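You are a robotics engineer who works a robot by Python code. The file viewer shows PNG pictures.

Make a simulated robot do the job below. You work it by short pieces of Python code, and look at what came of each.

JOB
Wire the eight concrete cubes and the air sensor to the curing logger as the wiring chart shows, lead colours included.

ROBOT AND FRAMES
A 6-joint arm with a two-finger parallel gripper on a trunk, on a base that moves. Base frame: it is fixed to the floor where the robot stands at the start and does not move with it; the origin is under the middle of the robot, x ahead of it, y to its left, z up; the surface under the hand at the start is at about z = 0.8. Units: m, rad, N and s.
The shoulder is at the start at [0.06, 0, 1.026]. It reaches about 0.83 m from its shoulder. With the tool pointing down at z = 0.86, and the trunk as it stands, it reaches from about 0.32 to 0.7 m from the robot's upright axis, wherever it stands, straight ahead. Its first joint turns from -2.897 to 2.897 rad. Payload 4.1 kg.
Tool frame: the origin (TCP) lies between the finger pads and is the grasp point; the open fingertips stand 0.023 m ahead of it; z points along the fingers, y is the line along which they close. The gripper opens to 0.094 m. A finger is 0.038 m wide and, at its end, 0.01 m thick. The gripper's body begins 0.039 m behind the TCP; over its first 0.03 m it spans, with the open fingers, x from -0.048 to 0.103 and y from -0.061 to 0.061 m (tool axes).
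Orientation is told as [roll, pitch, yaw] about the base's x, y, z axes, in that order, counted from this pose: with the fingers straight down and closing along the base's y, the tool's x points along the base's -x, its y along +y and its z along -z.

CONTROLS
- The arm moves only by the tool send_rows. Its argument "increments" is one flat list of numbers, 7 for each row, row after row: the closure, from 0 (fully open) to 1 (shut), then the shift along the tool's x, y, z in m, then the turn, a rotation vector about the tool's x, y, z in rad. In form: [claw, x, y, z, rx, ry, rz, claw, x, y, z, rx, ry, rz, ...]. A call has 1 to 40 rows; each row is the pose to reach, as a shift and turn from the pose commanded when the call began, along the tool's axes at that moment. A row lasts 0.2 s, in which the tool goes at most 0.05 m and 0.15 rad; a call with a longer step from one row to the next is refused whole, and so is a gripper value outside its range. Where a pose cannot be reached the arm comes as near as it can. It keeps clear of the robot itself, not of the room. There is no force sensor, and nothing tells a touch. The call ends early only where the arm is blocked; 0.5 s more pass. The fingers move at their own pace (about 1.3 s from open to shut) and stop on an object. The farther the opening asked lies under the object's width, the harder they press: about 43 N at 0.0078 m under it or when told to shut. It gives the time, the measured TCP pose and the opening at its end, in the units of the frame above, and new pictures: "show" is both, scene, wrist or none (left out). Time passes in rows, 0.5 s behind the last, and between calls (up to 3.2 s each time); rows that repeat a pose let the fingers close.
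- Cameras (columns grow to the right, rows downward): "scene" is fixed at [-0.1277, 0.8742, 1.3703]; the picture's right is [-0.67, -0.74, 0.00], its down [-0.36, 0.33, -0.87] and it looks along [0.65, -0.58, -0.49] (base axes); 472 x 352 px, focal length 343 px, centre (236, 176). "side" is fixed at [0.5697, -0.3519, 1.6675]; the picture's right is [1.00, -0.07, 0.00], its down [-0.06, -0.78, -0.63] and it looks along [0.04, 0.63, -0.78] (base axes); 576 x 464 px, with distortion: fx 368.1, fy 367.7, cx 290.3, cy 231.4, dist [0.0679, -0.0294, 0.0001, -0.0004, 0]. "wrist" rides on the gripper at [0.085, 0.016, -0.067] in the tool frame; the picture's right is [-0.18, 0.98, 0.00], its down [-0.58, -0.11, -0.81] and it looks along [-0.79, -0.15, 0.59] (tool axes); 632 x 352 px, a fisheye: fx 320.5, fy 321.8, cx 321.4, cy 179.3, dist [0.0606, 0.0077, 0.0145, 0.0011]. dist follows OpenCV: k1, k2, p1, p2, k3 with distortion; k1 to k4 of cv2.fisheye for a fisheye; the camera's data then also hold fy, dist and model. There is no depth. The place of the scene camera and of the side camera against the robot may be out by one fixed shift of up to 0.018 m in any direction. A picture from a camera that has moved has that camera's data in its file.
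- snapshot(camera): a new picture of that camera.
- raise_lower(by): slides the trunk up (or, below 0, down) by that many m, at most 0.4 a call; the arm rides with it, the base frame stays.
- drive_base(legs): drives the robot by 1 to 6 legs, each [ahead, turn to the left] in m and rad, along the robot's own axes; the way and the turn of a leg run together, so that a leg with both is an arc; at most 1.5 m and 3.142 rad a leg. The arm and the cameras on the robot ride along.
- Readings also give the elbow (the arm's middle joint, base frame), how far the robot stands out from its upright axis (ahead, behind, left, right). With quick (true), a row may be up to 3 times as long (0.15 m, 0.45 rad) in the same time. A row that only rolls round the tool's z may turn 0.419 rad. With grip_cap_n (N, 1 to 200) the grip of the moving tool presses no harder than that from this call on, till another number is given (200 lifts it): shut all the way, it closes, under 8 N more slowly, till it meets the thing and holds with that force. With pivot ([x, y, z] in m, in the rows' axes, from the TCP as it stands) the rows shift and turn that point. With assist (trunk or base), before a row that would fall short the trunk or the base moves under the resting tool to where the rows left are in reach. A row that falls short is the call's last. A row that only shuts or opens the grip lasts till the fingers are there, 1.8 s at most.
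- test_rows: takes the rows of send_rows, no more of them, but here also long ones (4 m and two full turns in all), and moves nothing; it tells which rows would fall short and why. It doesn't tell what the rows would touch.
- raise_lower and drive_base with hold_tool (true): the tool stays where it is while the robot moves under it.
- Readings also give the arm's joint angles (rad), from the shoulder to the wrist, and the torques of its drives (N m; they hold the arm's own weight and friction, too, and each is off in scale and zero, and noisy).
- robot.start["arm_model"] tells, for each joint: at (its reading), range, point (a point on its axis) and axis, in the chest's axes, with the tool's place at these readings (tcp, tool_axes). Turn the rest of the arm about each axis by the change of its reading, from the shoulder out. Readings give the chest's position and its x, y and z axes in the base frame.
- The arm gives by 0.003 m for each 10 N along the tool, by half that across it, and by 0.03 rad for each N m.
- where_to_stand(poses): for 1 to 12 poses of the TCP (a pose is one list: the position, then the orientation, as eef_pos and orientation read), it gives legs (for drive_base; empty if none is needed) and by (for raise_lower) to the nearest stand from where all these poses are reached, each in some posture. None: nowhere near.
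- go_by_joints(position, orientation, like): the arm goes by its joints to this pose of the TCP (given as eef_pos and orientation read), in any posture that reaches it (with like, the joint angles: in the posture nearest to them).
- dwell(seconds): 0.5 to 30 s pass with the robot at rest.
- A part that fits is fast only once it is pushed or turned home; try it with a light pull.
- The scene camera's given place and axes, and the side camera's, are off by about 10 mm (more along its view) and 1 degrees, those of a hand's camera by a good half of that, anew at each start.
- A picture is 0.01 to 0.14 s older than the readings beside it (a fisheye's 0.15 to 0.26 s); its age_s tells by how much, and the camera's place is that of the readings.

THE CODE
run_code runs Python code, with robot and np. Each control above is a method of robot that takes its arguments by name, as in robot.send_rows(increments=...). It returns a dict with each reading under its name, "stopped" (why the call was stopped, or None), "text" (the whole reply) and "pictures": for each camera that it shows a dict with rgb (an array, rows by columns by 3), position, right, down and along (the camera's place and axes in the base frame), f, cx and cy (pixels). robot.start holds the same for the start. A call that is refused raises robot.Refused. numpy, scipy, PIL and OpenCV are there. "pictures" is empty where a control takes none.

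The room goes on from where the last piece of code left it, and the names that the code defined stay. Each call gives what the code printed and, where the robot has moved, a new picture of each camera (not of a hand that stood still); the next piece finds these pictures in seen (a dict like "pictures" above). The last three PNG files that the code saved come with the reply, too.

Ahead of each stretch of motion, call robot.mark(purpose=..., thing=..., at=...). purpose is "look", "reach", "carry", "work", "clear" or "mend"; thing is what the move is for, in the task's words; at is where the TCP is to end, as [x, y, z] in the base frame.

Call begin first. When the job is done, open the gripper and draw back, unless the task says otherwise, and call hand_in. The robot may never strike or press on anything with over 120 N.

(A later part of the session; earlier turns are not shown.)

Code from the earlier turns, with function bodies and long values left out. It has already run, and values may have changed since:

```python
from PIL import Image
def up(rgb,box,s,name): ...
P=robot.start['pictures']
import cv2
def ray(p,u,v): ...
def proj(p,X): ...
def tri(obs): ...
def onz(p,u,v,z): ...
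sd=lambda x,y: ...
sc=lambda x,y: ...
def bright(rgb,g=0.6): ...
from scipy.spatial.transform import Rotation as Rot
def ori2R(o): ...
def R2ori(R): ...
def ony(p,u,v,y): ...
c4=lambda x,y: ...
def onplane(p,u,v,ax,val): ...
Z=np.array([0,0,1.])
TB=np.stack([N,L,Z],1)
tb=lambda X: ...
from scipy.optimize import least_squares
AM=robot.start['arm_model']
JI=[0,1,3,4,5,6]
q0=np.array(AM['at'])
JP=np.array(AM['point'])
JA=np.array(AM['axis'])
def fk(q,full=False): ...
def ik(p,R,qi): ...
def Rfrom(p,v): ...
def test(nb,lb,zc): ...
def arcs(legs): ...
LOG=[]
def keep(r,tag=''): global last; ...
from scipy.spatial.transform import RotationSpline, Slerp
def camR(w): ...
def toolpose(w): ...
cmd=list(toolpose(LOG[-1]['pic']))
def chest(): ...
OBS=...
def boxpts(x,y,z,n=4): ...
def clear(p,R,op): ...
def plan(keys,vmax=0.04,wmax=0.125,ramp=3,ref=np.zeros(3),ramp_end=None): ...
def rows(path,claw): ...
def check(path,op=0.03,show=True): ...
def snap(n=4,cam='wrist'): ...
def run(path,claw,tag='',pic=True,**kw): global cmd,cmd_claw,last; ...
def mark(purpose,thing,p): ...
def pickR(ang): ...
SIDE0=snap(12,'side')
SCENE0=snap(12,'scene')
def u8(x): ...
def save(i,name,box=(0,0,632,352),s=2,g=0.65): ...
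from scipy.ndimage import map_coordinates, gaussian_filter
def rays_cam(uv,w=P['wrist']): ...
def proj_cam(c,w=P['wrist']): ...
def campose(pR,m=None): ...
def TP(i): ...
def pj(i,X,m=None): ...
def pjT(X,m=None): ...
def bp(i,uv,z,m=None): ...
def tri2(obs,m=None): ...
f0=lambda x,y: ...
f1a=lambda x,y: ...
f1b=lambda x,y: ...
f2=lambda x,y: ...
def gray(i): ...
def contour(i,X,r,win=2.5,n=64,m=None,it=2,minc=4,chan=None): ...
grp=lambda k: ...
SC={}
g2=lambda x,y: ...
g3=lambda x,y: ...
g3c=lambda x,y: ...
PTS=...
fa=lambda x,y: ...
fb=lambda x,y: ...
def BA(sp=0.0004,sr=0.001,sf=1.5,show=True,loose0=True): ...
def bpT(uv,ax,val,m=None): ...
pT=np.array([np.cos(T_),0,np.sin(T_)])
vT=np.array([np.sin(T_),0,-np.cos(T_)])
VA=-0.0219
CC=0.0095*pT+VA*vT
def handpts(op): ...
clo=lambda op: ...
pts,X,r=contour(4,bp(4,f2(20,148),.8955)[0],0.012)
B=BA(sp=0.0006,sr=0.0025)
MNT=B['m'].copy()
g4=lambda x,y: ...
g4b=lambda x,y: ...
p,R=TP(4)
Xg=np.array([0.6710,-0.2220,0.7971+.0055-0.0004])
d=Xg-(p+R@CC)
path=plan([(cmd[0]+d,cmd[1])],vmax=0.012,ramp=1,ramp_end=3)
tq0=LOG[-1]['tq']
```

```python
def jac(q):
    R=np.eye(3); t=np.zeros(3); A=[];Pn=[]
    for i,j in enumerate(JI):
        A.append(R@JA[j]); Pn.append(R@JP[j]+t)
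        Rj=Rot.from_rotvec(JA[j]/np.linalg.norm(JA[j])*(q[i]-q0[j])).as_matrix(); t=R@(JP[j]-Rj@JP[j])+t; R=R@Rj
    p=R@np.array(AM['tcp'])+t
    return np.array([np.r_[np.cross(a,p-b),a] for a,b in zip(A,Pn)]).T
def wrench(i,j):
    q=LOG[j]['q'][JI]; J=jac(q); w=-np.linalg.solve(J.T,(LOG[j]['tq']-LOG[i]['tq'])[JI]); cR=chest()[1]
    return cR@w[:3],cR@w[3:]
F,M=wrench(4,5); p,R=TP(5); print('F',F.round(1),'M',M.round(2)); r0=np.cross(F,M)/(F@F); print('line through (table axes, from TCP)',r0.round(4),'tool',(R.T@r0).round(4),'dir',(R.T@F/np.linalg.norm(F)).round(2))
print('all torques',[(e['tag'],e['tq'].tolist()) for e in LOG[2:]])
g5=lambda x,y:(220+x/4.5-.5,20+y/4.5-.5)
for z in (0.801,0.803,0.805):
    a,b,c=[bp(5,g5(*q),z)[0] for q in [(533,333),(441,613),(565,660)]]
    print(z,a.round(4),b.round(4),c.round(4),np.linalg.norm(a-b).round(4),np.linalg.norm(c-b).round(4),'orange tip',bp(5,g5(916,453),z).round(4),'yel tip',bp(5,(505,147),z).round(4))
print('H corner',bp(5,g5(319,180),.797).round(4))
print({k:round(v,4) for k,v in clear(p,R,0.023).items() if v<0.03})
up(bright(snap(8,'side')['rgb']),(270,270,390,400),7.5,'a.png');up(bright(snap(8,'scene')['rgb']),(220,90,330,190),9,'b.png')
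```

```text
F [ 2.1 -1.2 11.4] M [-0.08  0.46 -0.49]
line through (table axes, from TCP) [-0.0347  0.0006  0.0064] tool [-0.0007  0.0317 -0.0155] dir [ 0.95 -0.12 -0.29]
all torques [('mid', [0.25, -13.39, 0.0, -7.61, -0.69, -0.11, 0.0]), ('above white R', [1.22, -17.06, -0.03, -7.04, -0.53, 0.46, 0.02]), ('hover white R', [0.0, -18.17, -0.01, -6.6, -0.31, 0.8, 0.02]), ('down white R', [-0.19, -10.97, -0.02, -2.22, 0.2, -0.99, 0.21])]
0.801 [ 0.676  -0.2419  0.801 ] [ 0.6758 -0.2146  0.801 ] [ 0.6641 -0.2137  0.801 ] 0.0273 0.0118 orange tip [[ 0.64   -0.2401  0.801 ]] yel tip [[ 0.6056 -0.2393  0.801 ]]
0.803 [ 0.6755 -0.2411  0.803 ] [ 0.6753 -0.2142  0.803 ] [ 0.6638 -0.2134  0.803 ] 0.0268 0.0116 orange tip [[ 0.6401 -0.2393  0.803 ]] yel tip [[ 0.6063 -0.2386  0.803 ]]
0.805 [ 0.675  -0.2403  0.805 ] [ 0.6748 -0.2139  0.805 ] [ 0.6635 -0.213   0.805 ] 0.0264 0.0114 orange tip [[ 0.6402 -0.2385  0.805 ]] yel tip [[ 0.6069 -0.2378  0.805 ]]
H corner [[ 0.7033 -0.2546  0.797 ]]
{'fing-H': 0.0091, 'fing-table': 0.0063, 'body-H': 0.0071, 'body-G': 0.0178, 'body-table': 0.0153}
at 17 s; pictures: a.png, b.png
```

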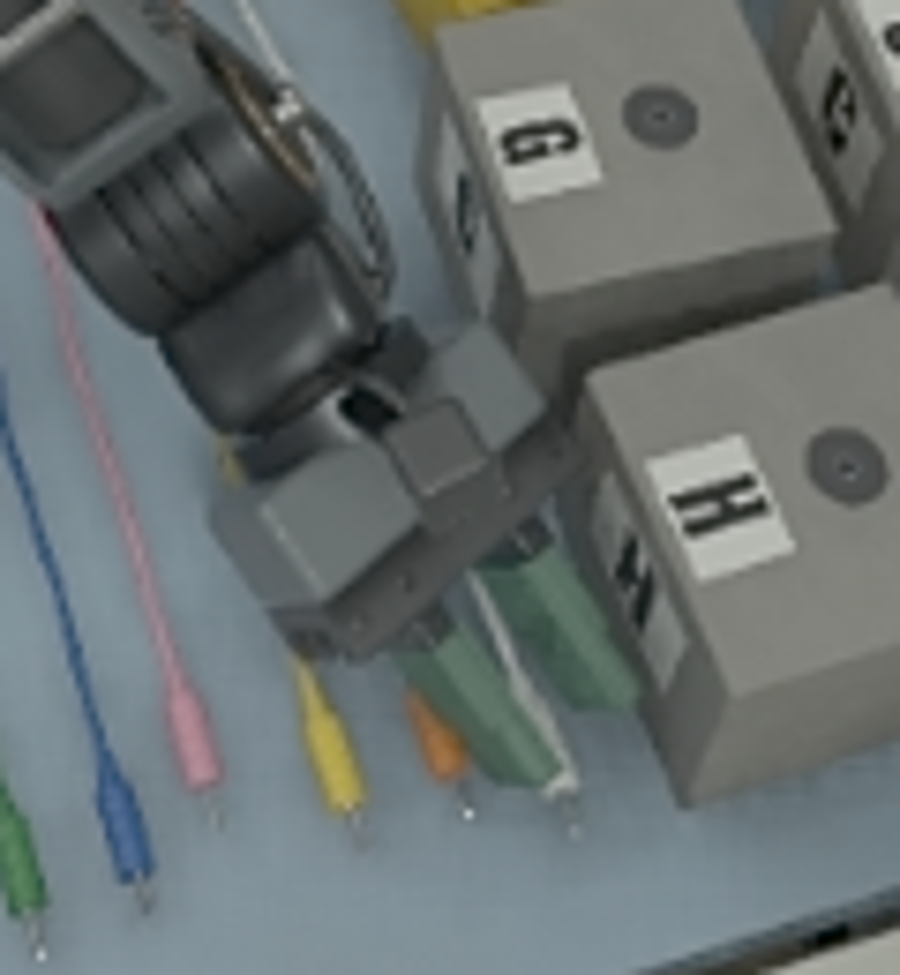

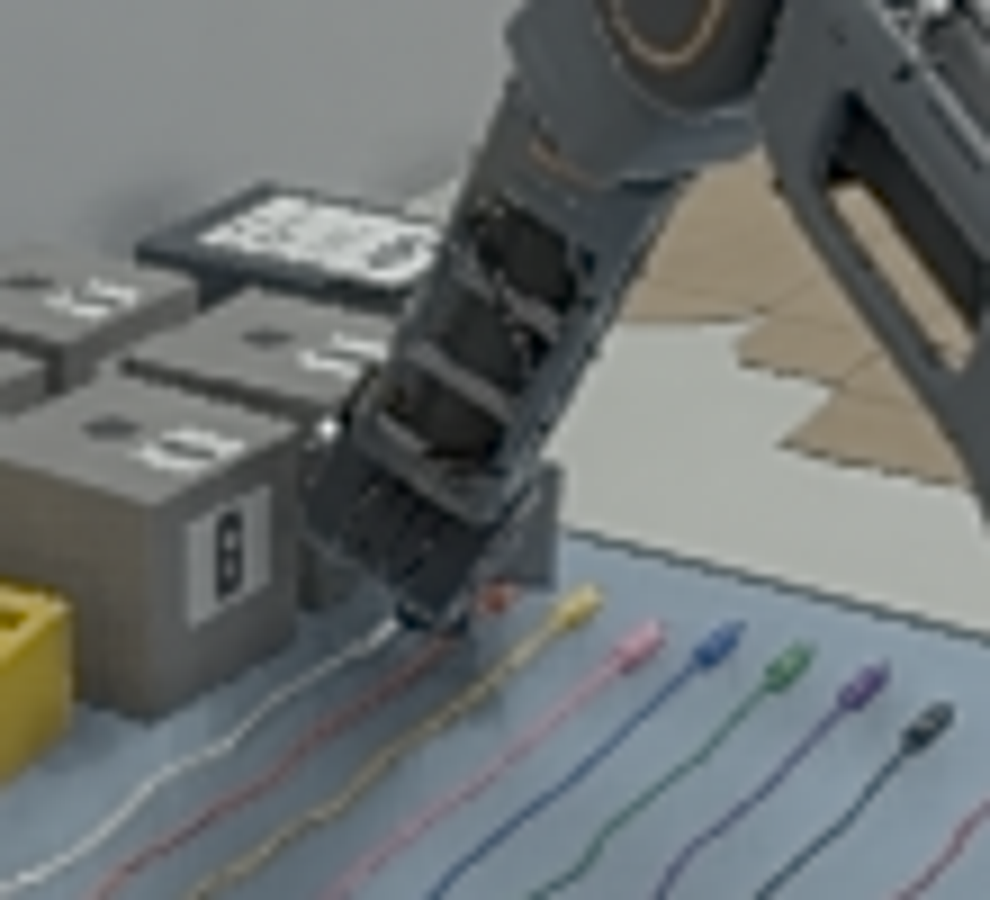

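```python
PR=0.0055; PL=0.026; PIN=0.014; PINR=0.00175
def camT_(): return campose((np.zeros(3),np.eye(3)))
def occluded(X,op,mg=0.0008):
    c,_=camT_(); d=X-c; occ=np.zeros(len(X),bool)
    bx=[((-.019,s*op/2,-.04),(.019,s*(op/2+.0095),.023)) for s in(-1,1)]+[((-.019,s*op/2,-.04),(.019,s*(op/2+.014),.003)) for s in(-1,1)]+[((-.028,-.045,-.1),(.027,.045,-.039))]
    for a,b in bx:
        lo=np.minimum(a,b)-mg; hi=np.maximum(a,b)+mg
        t1=(lo-c)/d; t2=(hi-c)/d; tn=np.minimum(t1,t2).max(1); tf=np.maximum(t1,t2).min(1); occ|=(tn<tf)&(tn<1)&(tf>0)
    return occ
def plugpts(F,a,pin=True):
    """outline points (tool axes) of a plug with front-face centre F and pin direction a; with tangents and part labels"""
    c,_=camT_(); e=F-c; e=e-a*(e@a); d=np.linalg.norm(e); e/=d; n=np.cross(a,e); X=[];T=[];Lb=[]
    for s in(-1,1):
        for u in np.linspace(-PL+.001,-.001,22): X.append(F+u*a+PR*(s*n*np.sqrt(1-(PR/d)**2)-PR/d*e)); T.append(a); Lb.append(0 if s<0 else 1)
    sf=1 if (c-F)@a>0 else -1
    for ph in np.linspace(-1.2,1.2,16):
        if sf>0 and abs(np.sin(ph))<0.45: continue
        X.append(F+PR*(np.sin(ph)*n+sf*np.cos(ph)*e)); T.append(np.cos(ph)*n-sf*np.sin(ph)*e); Lb.append(2)
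    for ph in np.linspace(-1.2,1.2,12):
        X.append(F-PL*a+PR*(np.sin(ph)*n-np.cos(ph)*e)); T.append(np.cos(ph)*n+np.sin(ph)*e); Lb.append(3)
    if pin:
        for s in(-1,1):
            for u in np.linspace(.0045,PIN-PINR,9): X.append(F+u*a+PINR*s*n); T.append(a); Lb.append(4 if s<0 else 5)
        Cc=F+(PIN-PINR)*a; w=Cc-c; w/=np.linalg.norm(w); f=a-w*(a@w); f/=np.linalg.norm(f)
        for ph in np.linspace(-1,1,7): X.append(Cc+PINR*(np.cos(ph)*f+np.sin(ph)*n)); T.append(-np.sin(ph)*f+np.cos(ph)*n); Lb.append(6)
    return np.array(X),np.array(T),np.array(Lb)
def edges(img,uv,nn,win):
    s=np.arange(-win-1,win+1.01,.1); q=uv[:,None]+s[None,:,None]*nn[:,None]
    v=np.stack([map_coordinates(img[...,k],[q[...,1],q[...,0]],order=1,mode='nearest') for k in range(3)],-1)
    g=np.gradient(gaussian_filter(v,(0,4,0),mode='nearest'),axis=1)*10; gm=g.mean(-1,keepdims=True)
    d=np.sqrt(gm[...,0]**2+((g-gm)**2).sum(-1))[:,10:-10]; s=s[10:-10]; j=d.argmax(1); ok=(j>0)&(j<len(s)-1); j=np.clip(j,1,len(s)-2); k=np.arange(len(j))
    o=0.5*(d[k,j-1]-d[k,j+1])/np.minimum(d[k,j-1]-2*d[k,j]+d[k,j+1],-1e-9)
    return s[j]+o*.1,d[k,j],ok
def fitplug(i,F,a,free,wins=(3,2,1.5),pin=False,op=None,use=(0,1,2,3),name=None,prior=None):
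    """free: list of ('t'|'r', axis) in tool axes"""
    img=LOG[i]['pic']['rgb'].astype(float); op=LOG[i]['op'] if op is None else op; F=np.array(F,float); a=np.array(a,float)
    def ap(x):
        F2=F.copy(); rv=np.zeros(3)
        for (k,ax),v in zip(free,x):
            if k=='t': F2=F2+v*1e-3*np.array(ax)
            else: rv=rv+v*1e-2*np.array(ax)
        return F2,Rot.from_rotvec(rv).apply(a)
    x=np.zeros(len(free))
    for win in wins:
        X,T,Lb=plugpts(*ap(x),pin); uv=pjT(X); t=pjT(X+1e-4*T)-uv; t/=np.linalg.norm(t,axis=1)[:,None]; nn=np.stack([t[:,1],-t[:,0]],1)
        o,st,ok=edges(img,uv,nn,win); ok&=~occluded(X,op)&np.isin(Lb,use)&(st>2.5)&(uv.min(1)>2); tg=uv+o[:,None]*nn
        def res(x):
            X2=plugpts(*ap(x),pin)[0]
            if len(X2)!=len(X): return np.ones(ok.sum()+len(x))*9
            return np.r_[((pjT(X2)-tg)*nn).sum(1)[ok]/0.25,x/(np.array(prior) if prior is not None else 50)]
        f=least_squares(res,x,loss='cauchy',f_scale=1.0,diff_step=None); x=f.x
    F2,a2=ap(x); rr=f.fun[:ok.sum()]*.25
    info={int(l):(int((Lb[ok]==l).sum()),round(float(np.median(rr[Lb[ok]==l])),2)) for l in np.unique(Lb[ok])}
    if name:
        X=plugpts(F2,a2,True)[0]; uv=pjT(X); c=uv.mean(0); s=7; x0=int(np.clip(c[0]-60,0,512)); y0=int(np.clip(c[1]-75,0,202))
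        im=np.array(Image.fromarray(bright(np.clip(img,0,255),.65)).crop((x0,y0,x0+120,y0+150)).resize((120*s,150*s),Image.BICUBIC))
        for q in uv: cv2.circle(im,tuple(((q-[x0,y0]+.5)*s).astype(int).tolist()),2,(255,0,255),-1)
        for q in tg[ok]: cv2.circle(im,tuple(((q-[x0,y0]+.5)*s).astype(int).tolist()),1,(0,255,0),-1)
        Image.fromarray(im).save(name)
    return F2,a2,info
def fitlying(i,Fw,ang,zfree=False,**kw):
    p,R=TP(i); aw=np.array([np.cos(ang),np.sin(ang),0]); fr=[('t',R.T@[1,0,0]),('t',R.T@[0,1,0]),('r',R.T@Z)]+([('t',R.T@Z)] if zfree else [])
    F,a,info=fitplug(i,R.T@(np.array(Fw)-p),R.T@aw,fr,**kw); aw=R@a
    return p+R@F,np.arctan2(aw[1],aw[0]),F,info
for i,F0,nm in [(3,(0.6718,-0.2427,.8025),None),(4,(0.6712,-0.2426,.8025),'a.png'),(5,(0.6696,-0.2409,.803),'b.png')]:
    Fw,an,F,info=fitlying(i,F0,-np.pi/2,True,name=nm); print(i,Fw.round(4),round(np.degrees(an),1),'u,v,y',round(F@pT,4),round(F@vT,4),round(F[1],4),info)
for F0 in [(0.6418,-0.2275,.8025)]: print('orange',fitlying(3,F0,-np.pi/2,True))
```

```text
3 [ 0.673  -0.2434  0.7938] -90.5 u,v,y 0.0582 -0.1668 -0.0059 {0: (22, -0.23), 1: (22, 0.2), 2: (16, 0.25), 3: (12, -0.48)}
4 [ 0.6707 -0.2419  0.8036] -90.9 u,v,y 0.0277 -0.0505 0.0068 {0: (15, 0.27), 1: (22, -0.18), 2: (10, -0.35), 3: (12, 0.15)}
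5 [ 0.6682 -0.2388  0.8088] -90.7 u,v,y 0.0273 -0.0209 0.0087 {0: (13, 0.14), 1: (22, -0.03), 2: (2, -0.79), 3: (11, 0.02)}
orange (array([ 0.64189924, -0.227114  ,  0.80351421]), np.float64(-1.5793067467967794), array([-0.1272743 ,  0.01682286,  0.09957732]), {0: (22, 0.22), 1: (22, -0.31), 2: (16, -0.09), 3: (12, 0.46)})
at 17 s; pictures: a.png, b.png
```

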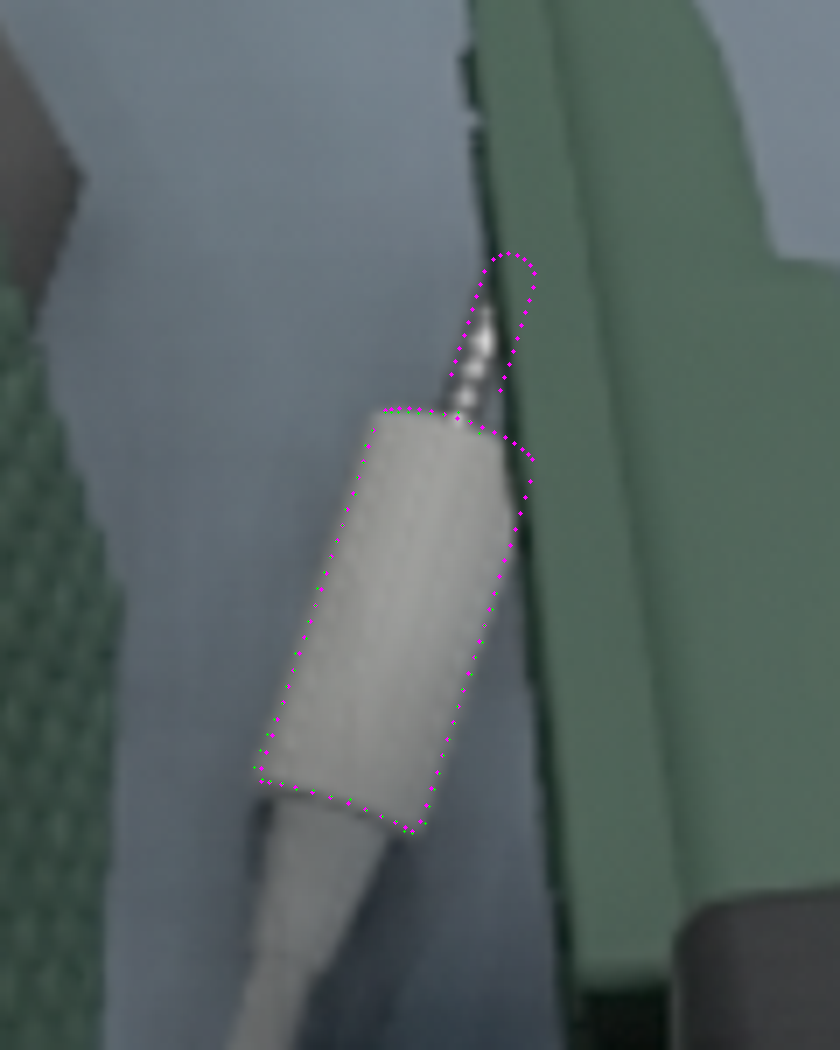

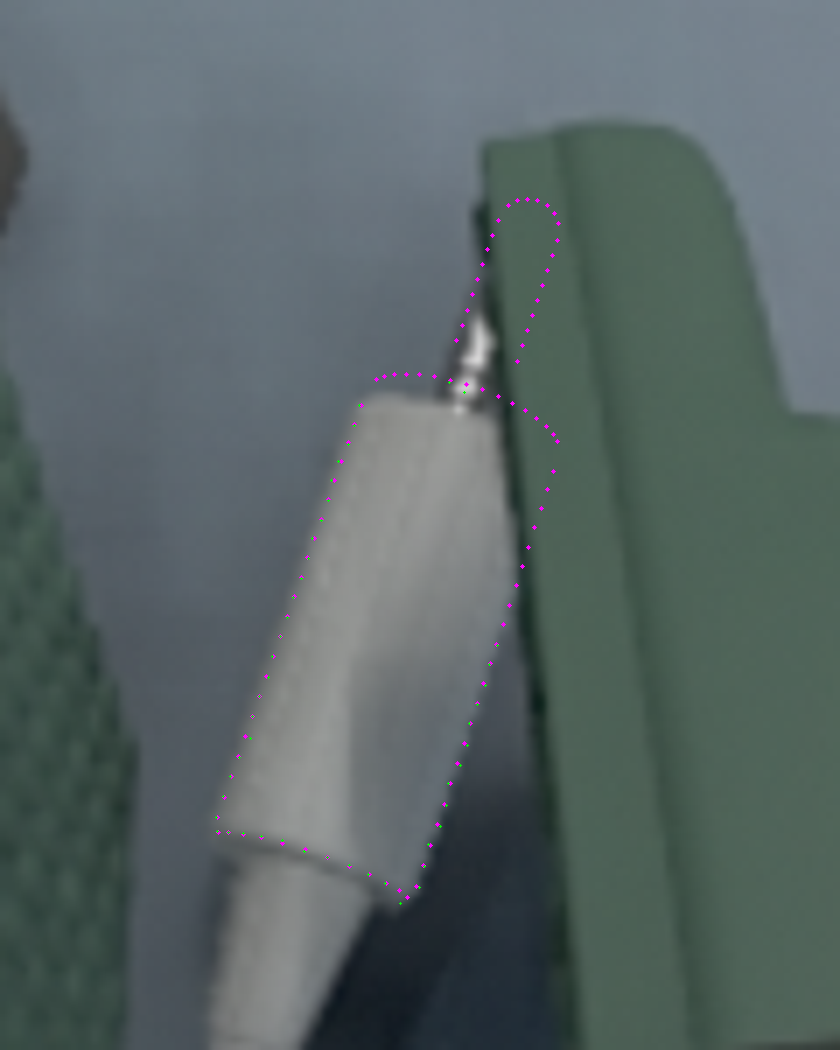

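```python
def overlay(pic,pR,op,box,s,name,off=(0,0),extra=[]):
    p,R=pR; im=np.array(Image.fromarray(bright(np.clip(pic['rgb'],0,255),.55)).crop(box).resize(((box[2]-box[0])*s,(box[3]-box[1])*s),Image.BICUBIC))
    bx=[((-.019,sg*op/2,-.036),(.019,sg*(op/2+.01),.023)) for sg in(-1,1)]+[((-.027,-.045,-.095),(.027,.045,-.039))]+extra
    for a,b in bx:
        V=np.array([[x,y,z] for x in(a[0],b[0]) for y in(a[1],b[1]) for z in(a[2],b[2])]); uv=(proj(pic,(V@R.T+p)@TB.T)+off-box[:2]+.5)*s
        for i in range(8):
            for j in (1,2,4):
                if not i&j: cv2.line(im,tuple(uv[i].astype(int).tolist()),tuple(uv[i|j].astype(int).tolist()),(255,0,255),1)
    Image.fromarray(im).save(name)
ex=[((-.048,-.01,-.095),(-.027,.01,-.05))]
overlay(SIDE0,TP(1),.0943,(200,100,290,200),10,'a.png',extra=ex); overlay(P['side'],TP(0),.0943,(125,265,215,370),10,'b.png',extra=ex)
overlay(SCENE0,TP(1),.0943,(215,15,300,105),11,'c.png',extra=ex)
cp,cR=chest()
for i in (3,4,5):
    q,e=ik(cR.T@(LOG[i]['cmd'][0]-cp),cR.T@LOG[i]['cmd'][1],LOG[i]['q'][JI]); print(((LOG[i]['q'][JI]-q)*1e3).round(1), 'read rot-cmd',(Rot.from_matrix(TB.T@ori2R(LOG[i]['ori'])@LOG[i]['cmd'][1].T).as_rotvec()*1e3).round(1), 'fk-cmd',((cR@fk(LOG[i]['q'][JI])[0]+cp-LOG[i]['cmd'][0])*1e3).round(1))
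```

```text
[ 4.4 -9.6 11.5 -4.8 -3.3  2.9] read rot-cmd [ 1.5  2.2 -0.4] fk-cmd [-3.4 -0.3  1.3]
[  4.6 -10.7  11.2   2.1  -2.1   0.8] read rot-cmd [ 3.6  0.5 -8.4] fk-cmd [-3.5 -1.1  2.3]
[  0.8 -20.4  20.1  -7.5   5.1  -2. ] read rot-cmd [-8.6  1.2  1.9] fk-cmd [-2.2  0.7  6.9]
at 17 s; pictures: a.png, b.png, c.png
```

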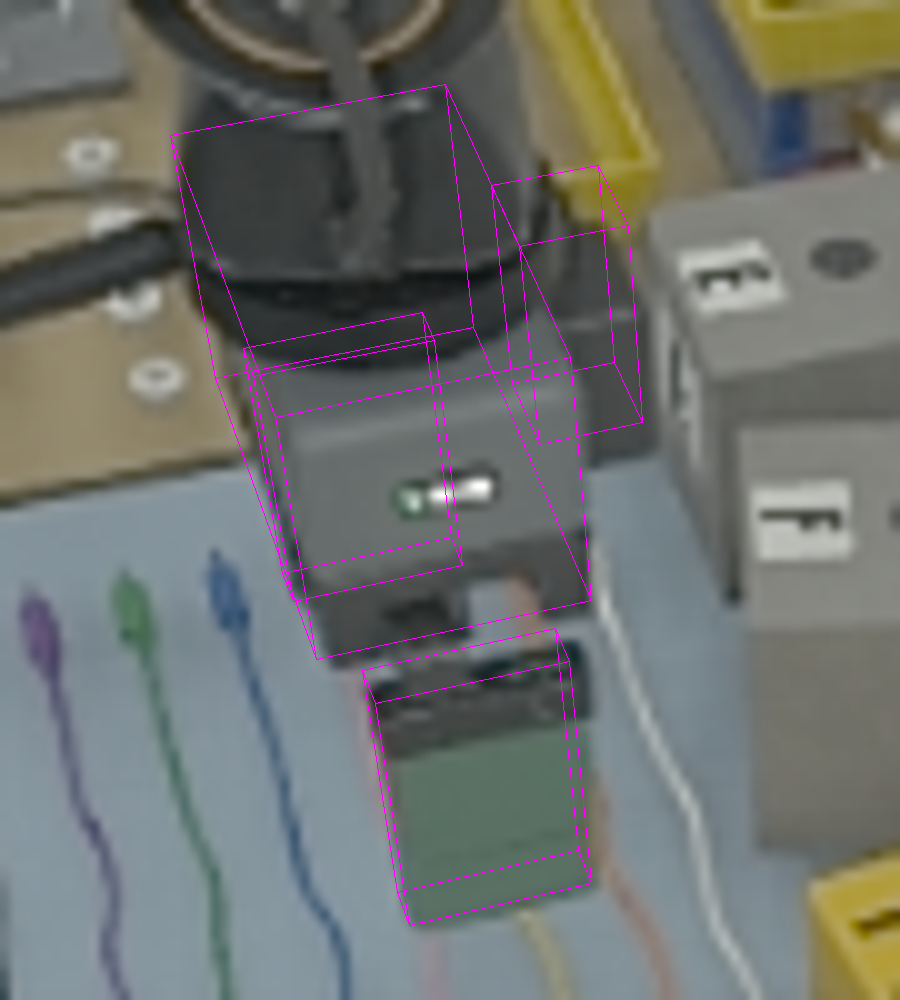

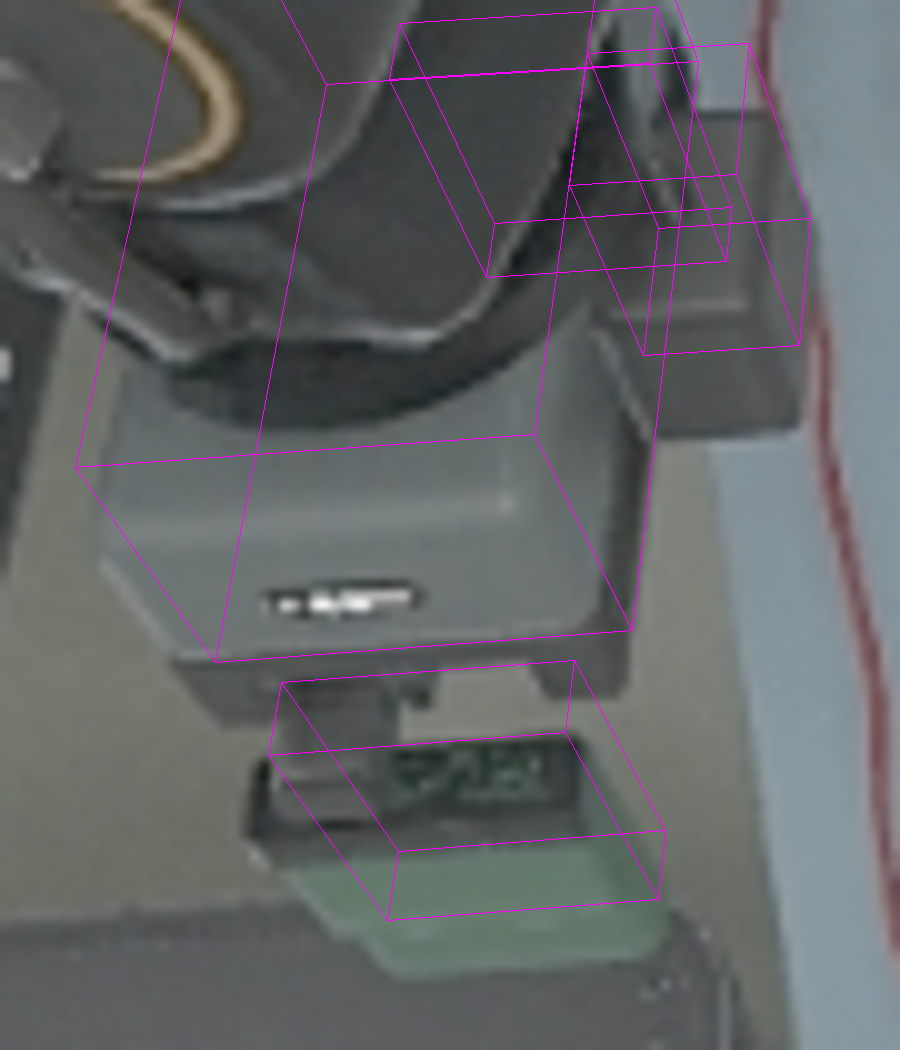

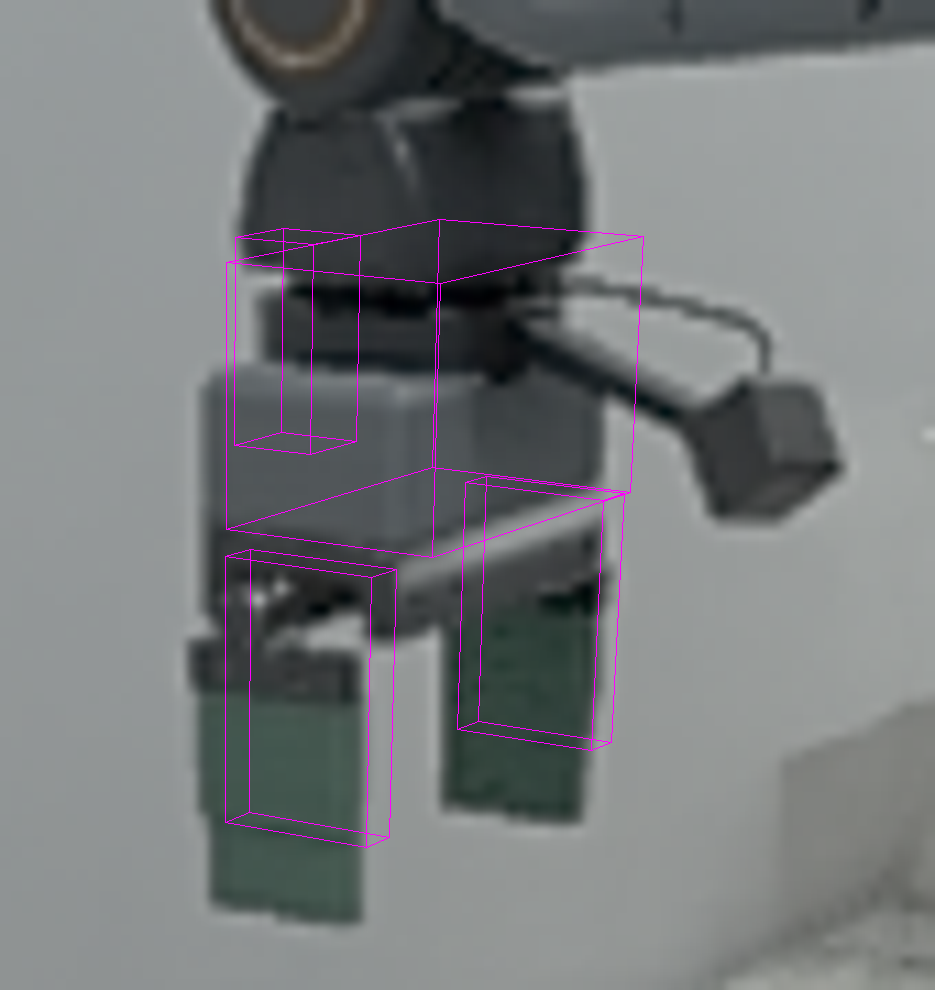

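```python
OPS=[0.0943,0.0656,0.039,0.0228]
FING=[(0,'p',-1,fa(620,107)),(0,'m',-1,fa(823,432)),(0,'p',1,fb(195,80)),(0,'m',1,fb(137,490)),(1,'p',-1,g2(470,329)),(1,'m',-1,g2(622,612)),(1,'p',1,f2(849,101)),(2,'p',-1,g3(698,68)),(2,'m',-1,g3(841,400)),(2,'p',1,f2(766,111)),
(3,'p',-1,g5(269,224)),(3,'m',-1,g5(390,555)),(3,'p',1,g5(611,168)),
(0,'r',1,fb(535,735)),(1,'r',1,f2(950,378)),(1,'r',-1,g2(303,866)),(2,'r',-1,g3(562,695)),(2,'r',1,f2(826,390)),(3,'r',-1,g5(177,863)),(3,'r',1,g5(680,803)),
(0,'s',-1,fa(370,362)),(0,'s',1,fb(528,280)),(1,'s',-1,g2(272,545)),(1,'s',1,f2(976,181)),(2,'s',-1,g3(478,295)),(2,'s',1,f2(881,186)),(3,'s',-1,g5(47,465)),(3,'s',1,g5(848,346))]
def fres(m,y,sf=0.8):
    F={'p':(y[0],y[1],.023),'m':(-y[0],y[1],.023),'r':y[2:5],'s':y[5:8]}; ops=np.array(OPS)+y[8:12]
    X=np.array([[F[k][0],sy*(ops[o]/2+F[k][1]),F[k][2]] for o,k,sy,uv in FING])
    return np.r_[((pjT(X,m)-np.array([f[3] for f in FING]))/sf).ravel(),y[8:12]/0.0002]
y0=[.018,0,.019,0,-.028,.019,.012,.002,0,0,0,0]
f=least_squares(lambda x:np.r_[fres(x[:6],x[6:]),(x[4]-0)/.002],np.r_[MNT,y0],x_scale=1e-3,loss='soft_l1'); print((f.x*1e3).round(2),f.cost); print((np.sqrt(np.diag(np.linalg.inv(f.jac.T@f.jac)))*1e3).round(2)); print((f.fun*.8).round(1))
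```

```text
[ 73.34  12.99 -63.22   7.27  -0.1    9.55  18.25   0.85  17.99   0.77
 -28.13  18.15  13.36   1.44  -0.09   0.1    0.17  -0.18] 21.32909206038674
[0.61 0.31 0.7  2.34 1.99 2.46 0.2  0.26 0.66 0.27 0.66 0.55 0.36 0.64
 0.22 0.19 0.23 0.27]
[-0.5 -0.1  0.2  0.6  0.1 -0.2 -0.2 -0.1  1.6  0.6  0.1 -0.4  0.4 -0.9
  0.6 -0.1 -0.7 -0.6 -0.5 -1.1  0.2  0.6 -0.6  2.3  0.1  0.6  0.6  3.1
  0.1 -1.2  0.6  0.9  0.  -1.1 -1.   0.  -0.3 -1.4  0.3  0.9 -0.3 -0.1
 -0.1  0.   0.4 -1.2 -0.2 -1.  -0.9  2.2 -0.5  0.9  0.2 -0.3  0.6  0.3
 -0.4  0.4  0.7 -0.7 -0. ]
at 17 s; pictures: none, as the robot has not moved
```

```python
MNT=f.x[:6].copy()
Fw,an,F,info=fitlying(5,bp(5,g5(592,345),.8075)[0],-np.pi/2,False); print(Fw.round(4),np.degrees(an),F@pT,F@vT,F[1],info)
pd_=cmd[1]@pT
tgt=cmd[0]-0.0045*pd_+[0,0,0.0044]
path=[(cmd[0]+[0,0,0.004]-0.001*pd_,cmd[1]),(tgt,cmd[1]),(tgt,cmd[1])]
run(path,[clo(.023),clo(.023),1.0],'grip white R'); print(LOG[-1]['tq']); save(-1,'a.png',(220,20,480,250),4.5)
```

```text
[ 0.6685 -0.2388  0.8075] -90.2752467761497 0.027401275238241228 -0.022152396530982412 0.008355412916596904 {0: (13, 0.76), 1: (22, -0.08), 2: (5, -1.0), 3: (12, 0.02)}
grip white R #6 t 17.9 tcp [ 0.6661 -0.2074  0.829 ] minus cmd mm [-0.3  0.9  1.7] rot mrad [-3.8  2.7  3.8] read-cam mm [-1.9 -1.5  0.1] op 0.01 chest z 1.0273
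[ -0.1  -15.89   0.04  -4.82  -0.32   0.22   0.05]
at 18 s; pictures: scene, wrist, side, a.png
```

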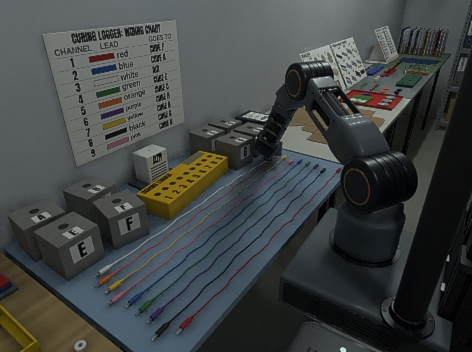

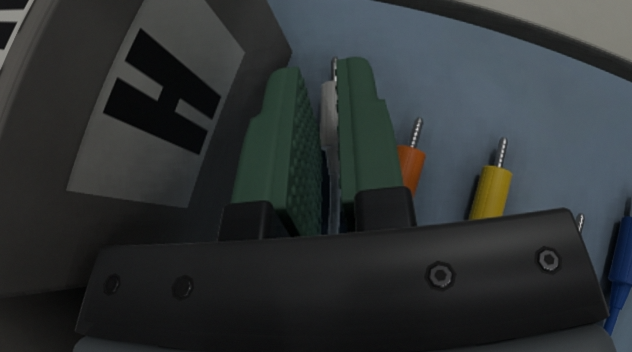

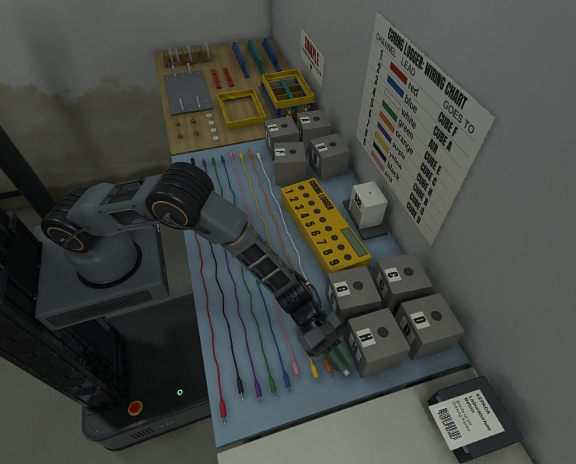

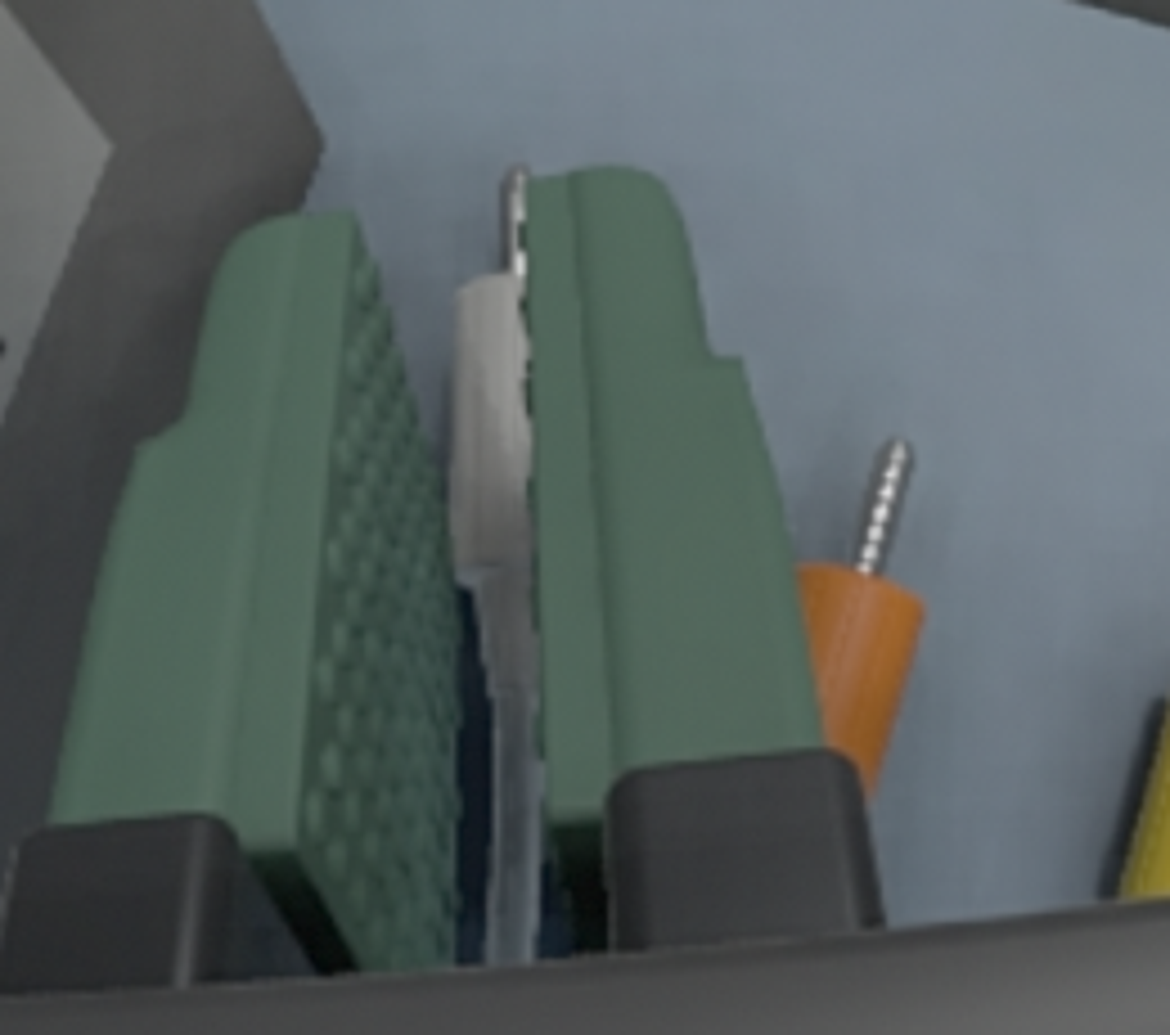

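```python
yT=np.array([0,1.,0])
def uvy(X): X=np.atleast_2d(X); return np.stack([X@pT,X@vT,X[:,1]],1)
def bpv(uv,v):
    c,R=camT_(); d=rays_cam(uv)@R.T; return c+d*((v-c@vT)/(d@vT))[:,None]
for nm,q in dict(tip=(516,163),fl=(457,290),rl=(455,580),cable=(512,950),rel=(515,688)).items(): print(nm,(uvy(bpv(g5(*q),VA))*1e3).round(2))
F,a,info=fitplug(6,0.0305*pT+VA*vT,pT,[('t',pT),('t',yT),('r',vT)],pin=True,use=(0,1,2,3,4,5,6),name='a.png'); print(uvy(F)*1e3,uvy(a),info)
print(uvy(camT_()[0]))
```

```text
tip [[ 47.32 -21.9    3.4 ]]
fl [[ 35.32 -21.9   -3.07]]
rl [[  8.77 -21.9   -5.44]]
cable [[-22.22 -21.9   -3.32]]
rel [[ -0.97 -21.9   -1.21]]
[[ 25.97036974 -21.9         -6.14769445]] [[ 5.91724939e-01 -5.58648162e-17  8.06139936e-01]] {0: (1, 0.06), 2: (4, -0.05), 4: (1, 1.13), 5: (3, -0.39)}
[[-0.02303669  0.09404756  0.01298605]]
at 18 s; pictures: a.png
```

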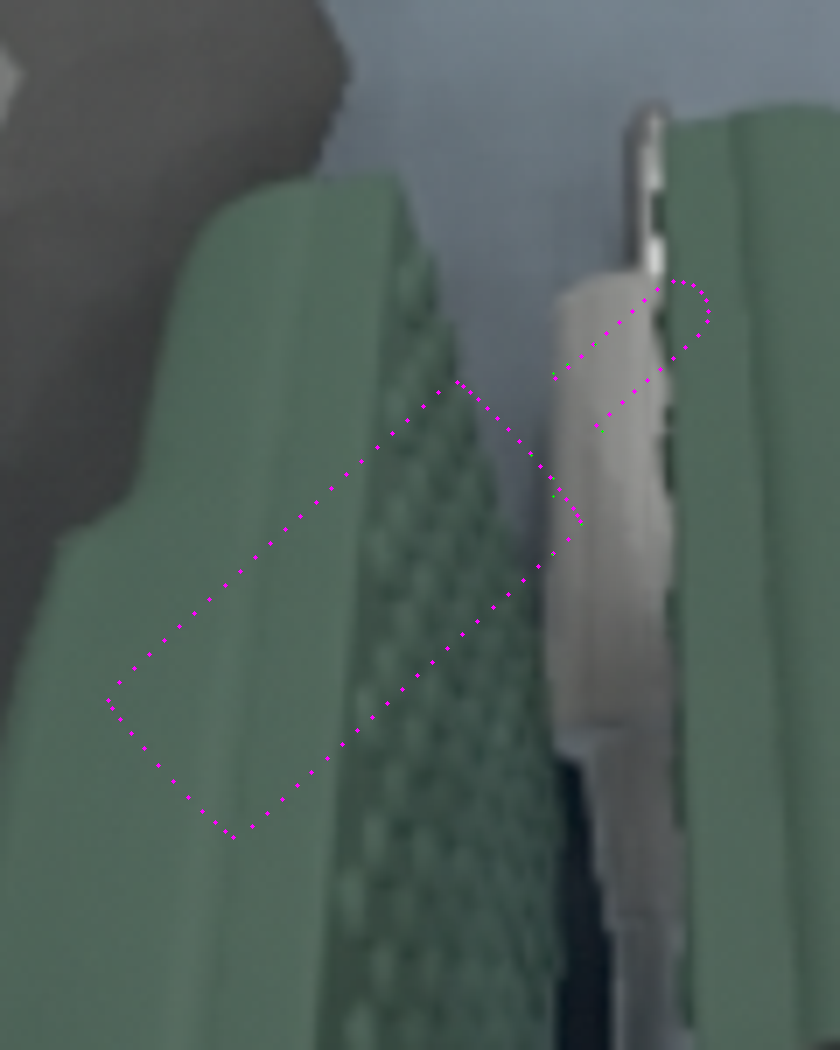

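```python
def inhand(i,F,a,name=None,wins=(2.5,1.5,1.2),use=(0,1,2,3,4,5,6)):
    F,a,info=fitplug(i,F,a,[('t',pT),('t',yT),('r',vT)],pin=True,use=use,name=name,wins=wins,prior=(1.5,1,3),op=0.011)
    print('plug front u,v,y',(uvy(F)[0]*1e3).round(2),'skew deg',round(np.degrees(a[1]),2),'tip',(uvy(F+PIN*a)[0]*1e3).round(2),info); return F,a
a0=Rot.from_rotvec(vT*np.radians(5)).apply(pT); a0=a0 if a0[1]>0 else a0*[1,-1,1]
PF,PA=inhand(6,0.0348*pT+VA*vT+0.0022*yT,a0,'a.png')
B0=B
def BA(sp=0.0008,sr=0.003,show=True):
    pics=sorted({i for k,i in SC}|{i for o in PTS.values() for i,_ in o}); socks=sorted({k for k,i in SC}); pn=list(PTS)
    tp={i:TP(i) for i in pics}; gs=['log','cube','air']
    x0=[*MNT]+[0]*6*len(pics); iS=len(x0); z0={'log':.86,'cube':.9,'air':.91}
    for k in socks:
        i=[i for kk,i in SC if kk==k][0]; x0+=list(bp(i,SC[(k,i)],z0[grp(k)]).mean(0)[:2])
    iG=len(x0); x0+=[.86,.9,.91,.01,.012,.01,0]; iP=len(x0)
    for k in pn: x0+=list(tri2(PTS[k])[0])
    iF=len(x0); x0+=list(y0)
    RS={k:rays_cam(v) for k,v in SC.items()}; RS2={k:(rays_cam(v+[.5,0]),rays_cam(v+[0,.5])) for k,v in SC.items()}
    def res(x,det=False):
        cp={}; out={}
        for j,i in enumerate(pics):
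            d=x[6+6*j:12+6*j]; p,R=tp[i]; cp[i]=campose((p+d[:3],Rot.from_rotvec(d[3:]).as_matrix()@R),x[:6]); f=3 if i==0 else 1
            out['pose%d'%i]=np.r_[d[:3]/sp/f,d[3:]/sr/f]
        for (k,i),d in RS.items():
            c,R=cp[i]; g=gs.index(grp(k)); z=x[iG+g]; X=x[iS+2*socks.index(k):][:2]
            def rad(d):
                d=d@R.T; return np.linalg.norm((c+d*((z-c[2])/d[:,2:3]))[:,:2]-X,axis=1)
            r=rad(d); gr=2*np.hypot(rad(RS2[(k,i)][0])-r,rad(RS2[(k,i)][1])-r)
            out['s%s_%d'%(k,i)]=((r-x[iG+3+g])/gr-x[iG+6])/0.15*np.sqrt(min(1,10/len(d)))
        for j,k in enumerate(pn):
            X=x[iP+3*j:iP+3*j+3]; out[k]=np.concatenate([(proj_cam(((X-cp[i][0])@cp[i][1])[None])[0]-uv)/0.5 for i,uv in PTS[k]])
        out['fing']=fres(x[:6],x[iF:],1.0)
        out['prior']=np.r_[x[3:6]/0.015,(x[iG+2]-.91)/.1,(x[iG+5]-.01)/.01,x[iG+6]/.2]
        return out if det else np.concatenate(list(out.values()))
    f=least_squares(res,np.array(x0,float),x_scale=1e-3,loss='soft_l1',f_scale=1.5); x=f.x
    sd_=np.sqrt(np.diag(np.linalg.pinv(f.jac.T@f.jac)))
    o=dict(m=x[:6],S={k:np.r_[x[iS+2*j:iS+2*j+2],x[iG+gs.index(grp(k))]] for j,k in enumerate(socks)},P={k:x[iP+3*j:iP+3*j+3] for j,k in enumerate(pn)},G=x[iG:iP],F=x[iF:],d={i:x[6+6*j:12+6*j] for j,i in enumerate(pics)},res=res(x,True))
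    if show:
        print('mount',(x[:6]*1e3).round(2),'+-',(sd_[:6]*1e3).round(2)); print('G',o['G'].round(5),sd_[iG:iP].round(5),'cost',round(f.cost,1),len(f.fun))
        for i in pics: print(i,(o['d'][i]*1e3).round(1),end='; ')
        print(); print({k:v.round(4).tolist() for k,v in o['S'].items()})
    return o
B=BA(); print({k:B['P'][k].round(4).tolist() for k in ['Hbfl','Hbfr','Gbfl','Gbfr','whF','orF','airh']})
```

```text
plug front u,v,y [ 33.51 -21.9    2.35] skew deg 5.51 tip [ 47.45 -21.9    3.7 ] {1: (13, 0.0), 2: (6, -0.23), 3: (4, 0.61), 5: (9, -0.04)}
mount [ 7.341e+01  1.275e+01 -6.335e+01  5.670e+00 -4.000e-02  7.920e+00] +- [0.59 0.2  0.67 1.64 2.04 1.78]
G [ 0.85787  0.89818  0.91     0.01019  0.01207  0.01    -0.20351] [1.250e-03 1.120e-03 1.000e-01 7.000e-05 6.000e-05 1.000e-02 3.225e-02] cost 122.1 1567
0 [ 1.8 -1.9 -0.2 -3.8  0.3  1.6]; 1 [-0.5 -0.3 -0.3 -5.6  0.4 -0.9]; 2 [ 0.3  0.7  0.3  3.5  2.8 -1.2]; 3 [-0.4 -0.1  0.6 -2.   1.   0.5]; 4 [ 0.4 -0.  -0.5  0.9  0.  -0.5]; 
{'3': [0.7588, 0.2382, 0.8579], '4': [0.7629, 0.2024, 0.8579], '5': [0.7672, 0.1666, 0.8579], '6': [0.7716, 0.1308, 0.8579], '7': [0.7759, 0.0951, 0.8579], '8': [0.7803, 0.0594, 0.8579], '9': [0.7847, 0.0234, 0.8579], 'A': [0.895, 0.5806, 0.8982], 'C': [0.8924, -0.0848, 0.8982], 'D': [0.8939, -0.2064, 0.8982], 'F': [0.762, 0.4355, 0.8982], 'G': [0.76, -0.0839, 0.8982], 'H': [0.7638, -0.2065, 0.8982]}
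{'Hbfl': [0.7038, -0.1573, 0.8021], 'Hbfr': [0.7043, -0.2557, 0.799], 'Gbfl': [0.7057, -0.0314, 0.7981], 'Gbfr': [0.6977, -0.1288, 0.7991], 'whF': [0.6705, -0.2422, 0.8066], 'orF': [0.641, -0.2273, 0.8055], 'airh': [0.9126, 0.1797, 0.9089]}
at 18 s; pictures: a.png
```

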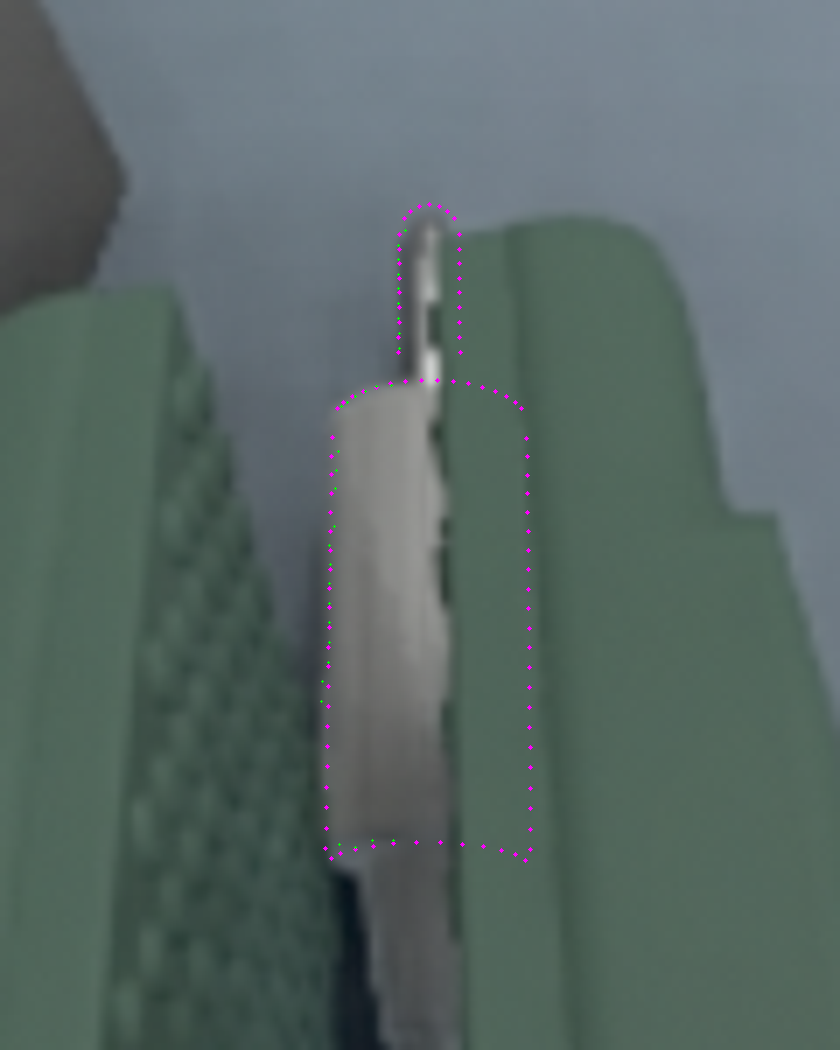

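```python
MNT=B['m'].copy(); SOCK={k:v+[0,0,0.001] for k,v in B['S'].items()}
ZT=0.8005; OBS['table']=(.67,.19,.3,2,ZT,0)
for k in 'ABCDEFGH': OBS[k]=OBS[k][:4]+(.9005,OBS[k][5])
OBS['log']=(.768,.168,.052,.175,.860,.12); OBS['air']=(.913,.18,.03,.035,.911,0)
VLOG=np.array([-0.9928,-0.1197,0])
def insR(a,vdir):
    """tool rotation that puts the held plug's axis a straight down, with the camera side toward vdir"""
    v=vT-a*(a@vT); v/=np.linalg.norm(v); vd=np.array(vdir,float); vd[2]=0; vd/=np.linalg.norm(vd)
    return np.stack([-Z,vd,np.cross(-Z,vd)],1)@np.stack([a,v,np.cross(a,v)],1).T
def sl(Ra,Rb,f): return Slerp([0,1],Rot.from_matrix([Ra,Rb]))(f).as_matrix()
Ri=insR(PA,VLOG); tipT=PF+PIN*PA; ph=SOCK['3']+[0,0,0.012]-Ri@tipT
keys=[(cmd[0]+[-0.008,0.006,0.04],cmd[1]),(np.array([0.635,-0.13,0.94]),sl(cmd[1],Ri,.3)),(np.array([0.64,0.09,0.97]),sl(cmd[1],Ri,.8)),(ph+[-0.05,-0.015,0.03],Ri),(ph,Ri)]
path=plan(keys,vmax=0.035,wmax=0.12,ramp=3,ramp_end=5); Q,mn=check(path,0.011); print(robot.test_rows(increments=rows(path,1))['text'])
print(np.array([p+R@tipT for p,R in path]).round(3)[::2]); print(Q[::3].round(2))
```

```text
27 rows; ik err 0.0000 max dq [0.06 0.09 0.07 0.16 0.05 0.14] q5 min 0.36 q end [-0.08  0.55  1.75 -0.21  0.37  0.13] {'fing-H': 0.0153, 'fing-table': 0.0078, 'body-H': 0.0077, 'body-G': 0.0173, 'body-table': 0.0173}
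every row is in reach
[[ 0.68  -0.253  0.814]
 [ 0.671 -0.244  0.854]
 [ 0.655 -0.218  0.885]
 [ 0.646 -0.193  0.897]
 [ 0.642 -0.161  0.903]
 [ 0.641 -0.12   0.909]
 [ 0.642 -0.071  0.913]
 [ 0.645 -0.016  0.917]
 [ 0.65   0.043  0.919]
 [ 0.657  0.106  0.919]
 [ 0.678  0.173  0.913]
 [ 0.712  0.225  0.899]
 [ 0.745  0.237  0.88 ]
 [ 0.759  0.238  0.871]]
[[ 0.58  0.96  1.61 -2.2   0.68 -0.51]
 [ 0.57  0.83  1.7  -2.14  0.66 -0.57]
 [ 0.53  0.64  1.79 -1.68  0.58 -0.69]
 [ 0.49  0.54  1.8  -1.21  0.56 -0.81]
 [ 0.42  0.45  1.83 -0.81  0.59 -0.81]
 [ 0.33  0.35  1.89 -0.51  0.6  -0.7 ]
 [ 0.21  0.27  1.98 -0.28  0.55 -0.48]
 [ 0.04  0.28  2.02 -0.15  0.42 -0.14]
 [-0.07  0.45  1.87 -0.21  0.36  0.13]
 [-0.08  0.55  1.75 -0.21  0.37  0.13]]
at 18 s; pictures: scene, wrist, side
```

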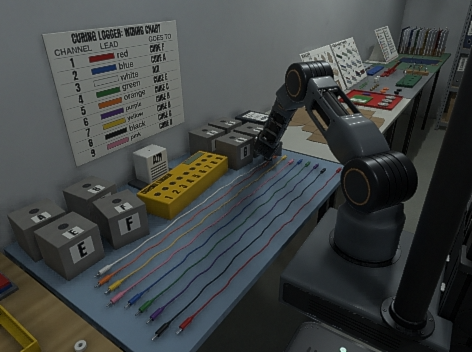

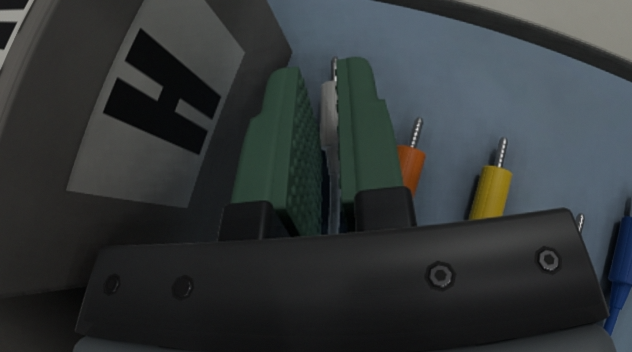

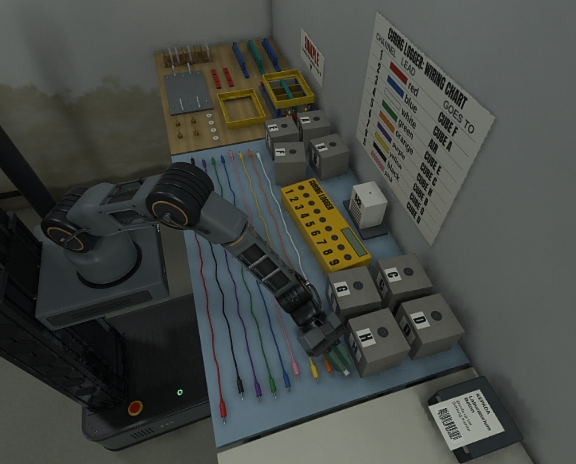

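```python
mark('carry','white lead to channel 3',ph-[0,0,0.026])
run(path,1.0,'hover ch3'); print(LOG[-1]['tq']); save(-1,'a.png',(190,0,480,200),4.5)
```

```text
hover ch3 #7 t 23.8 tcp [0.7366 0.2364 0.9178] minus cmd mm [-0.3 -0.  -0.7] rot mrad [-0.3 -0.3 -2.4] read-cam mm [-1.8 -0.6  0.3] op 0.01 chest z 1.0273
[  0.91 -15.76  -0.14  -6.88  -0.16  -0.66   0.03]
at 24 s; pictures: scene, wrist, side, a.png
```

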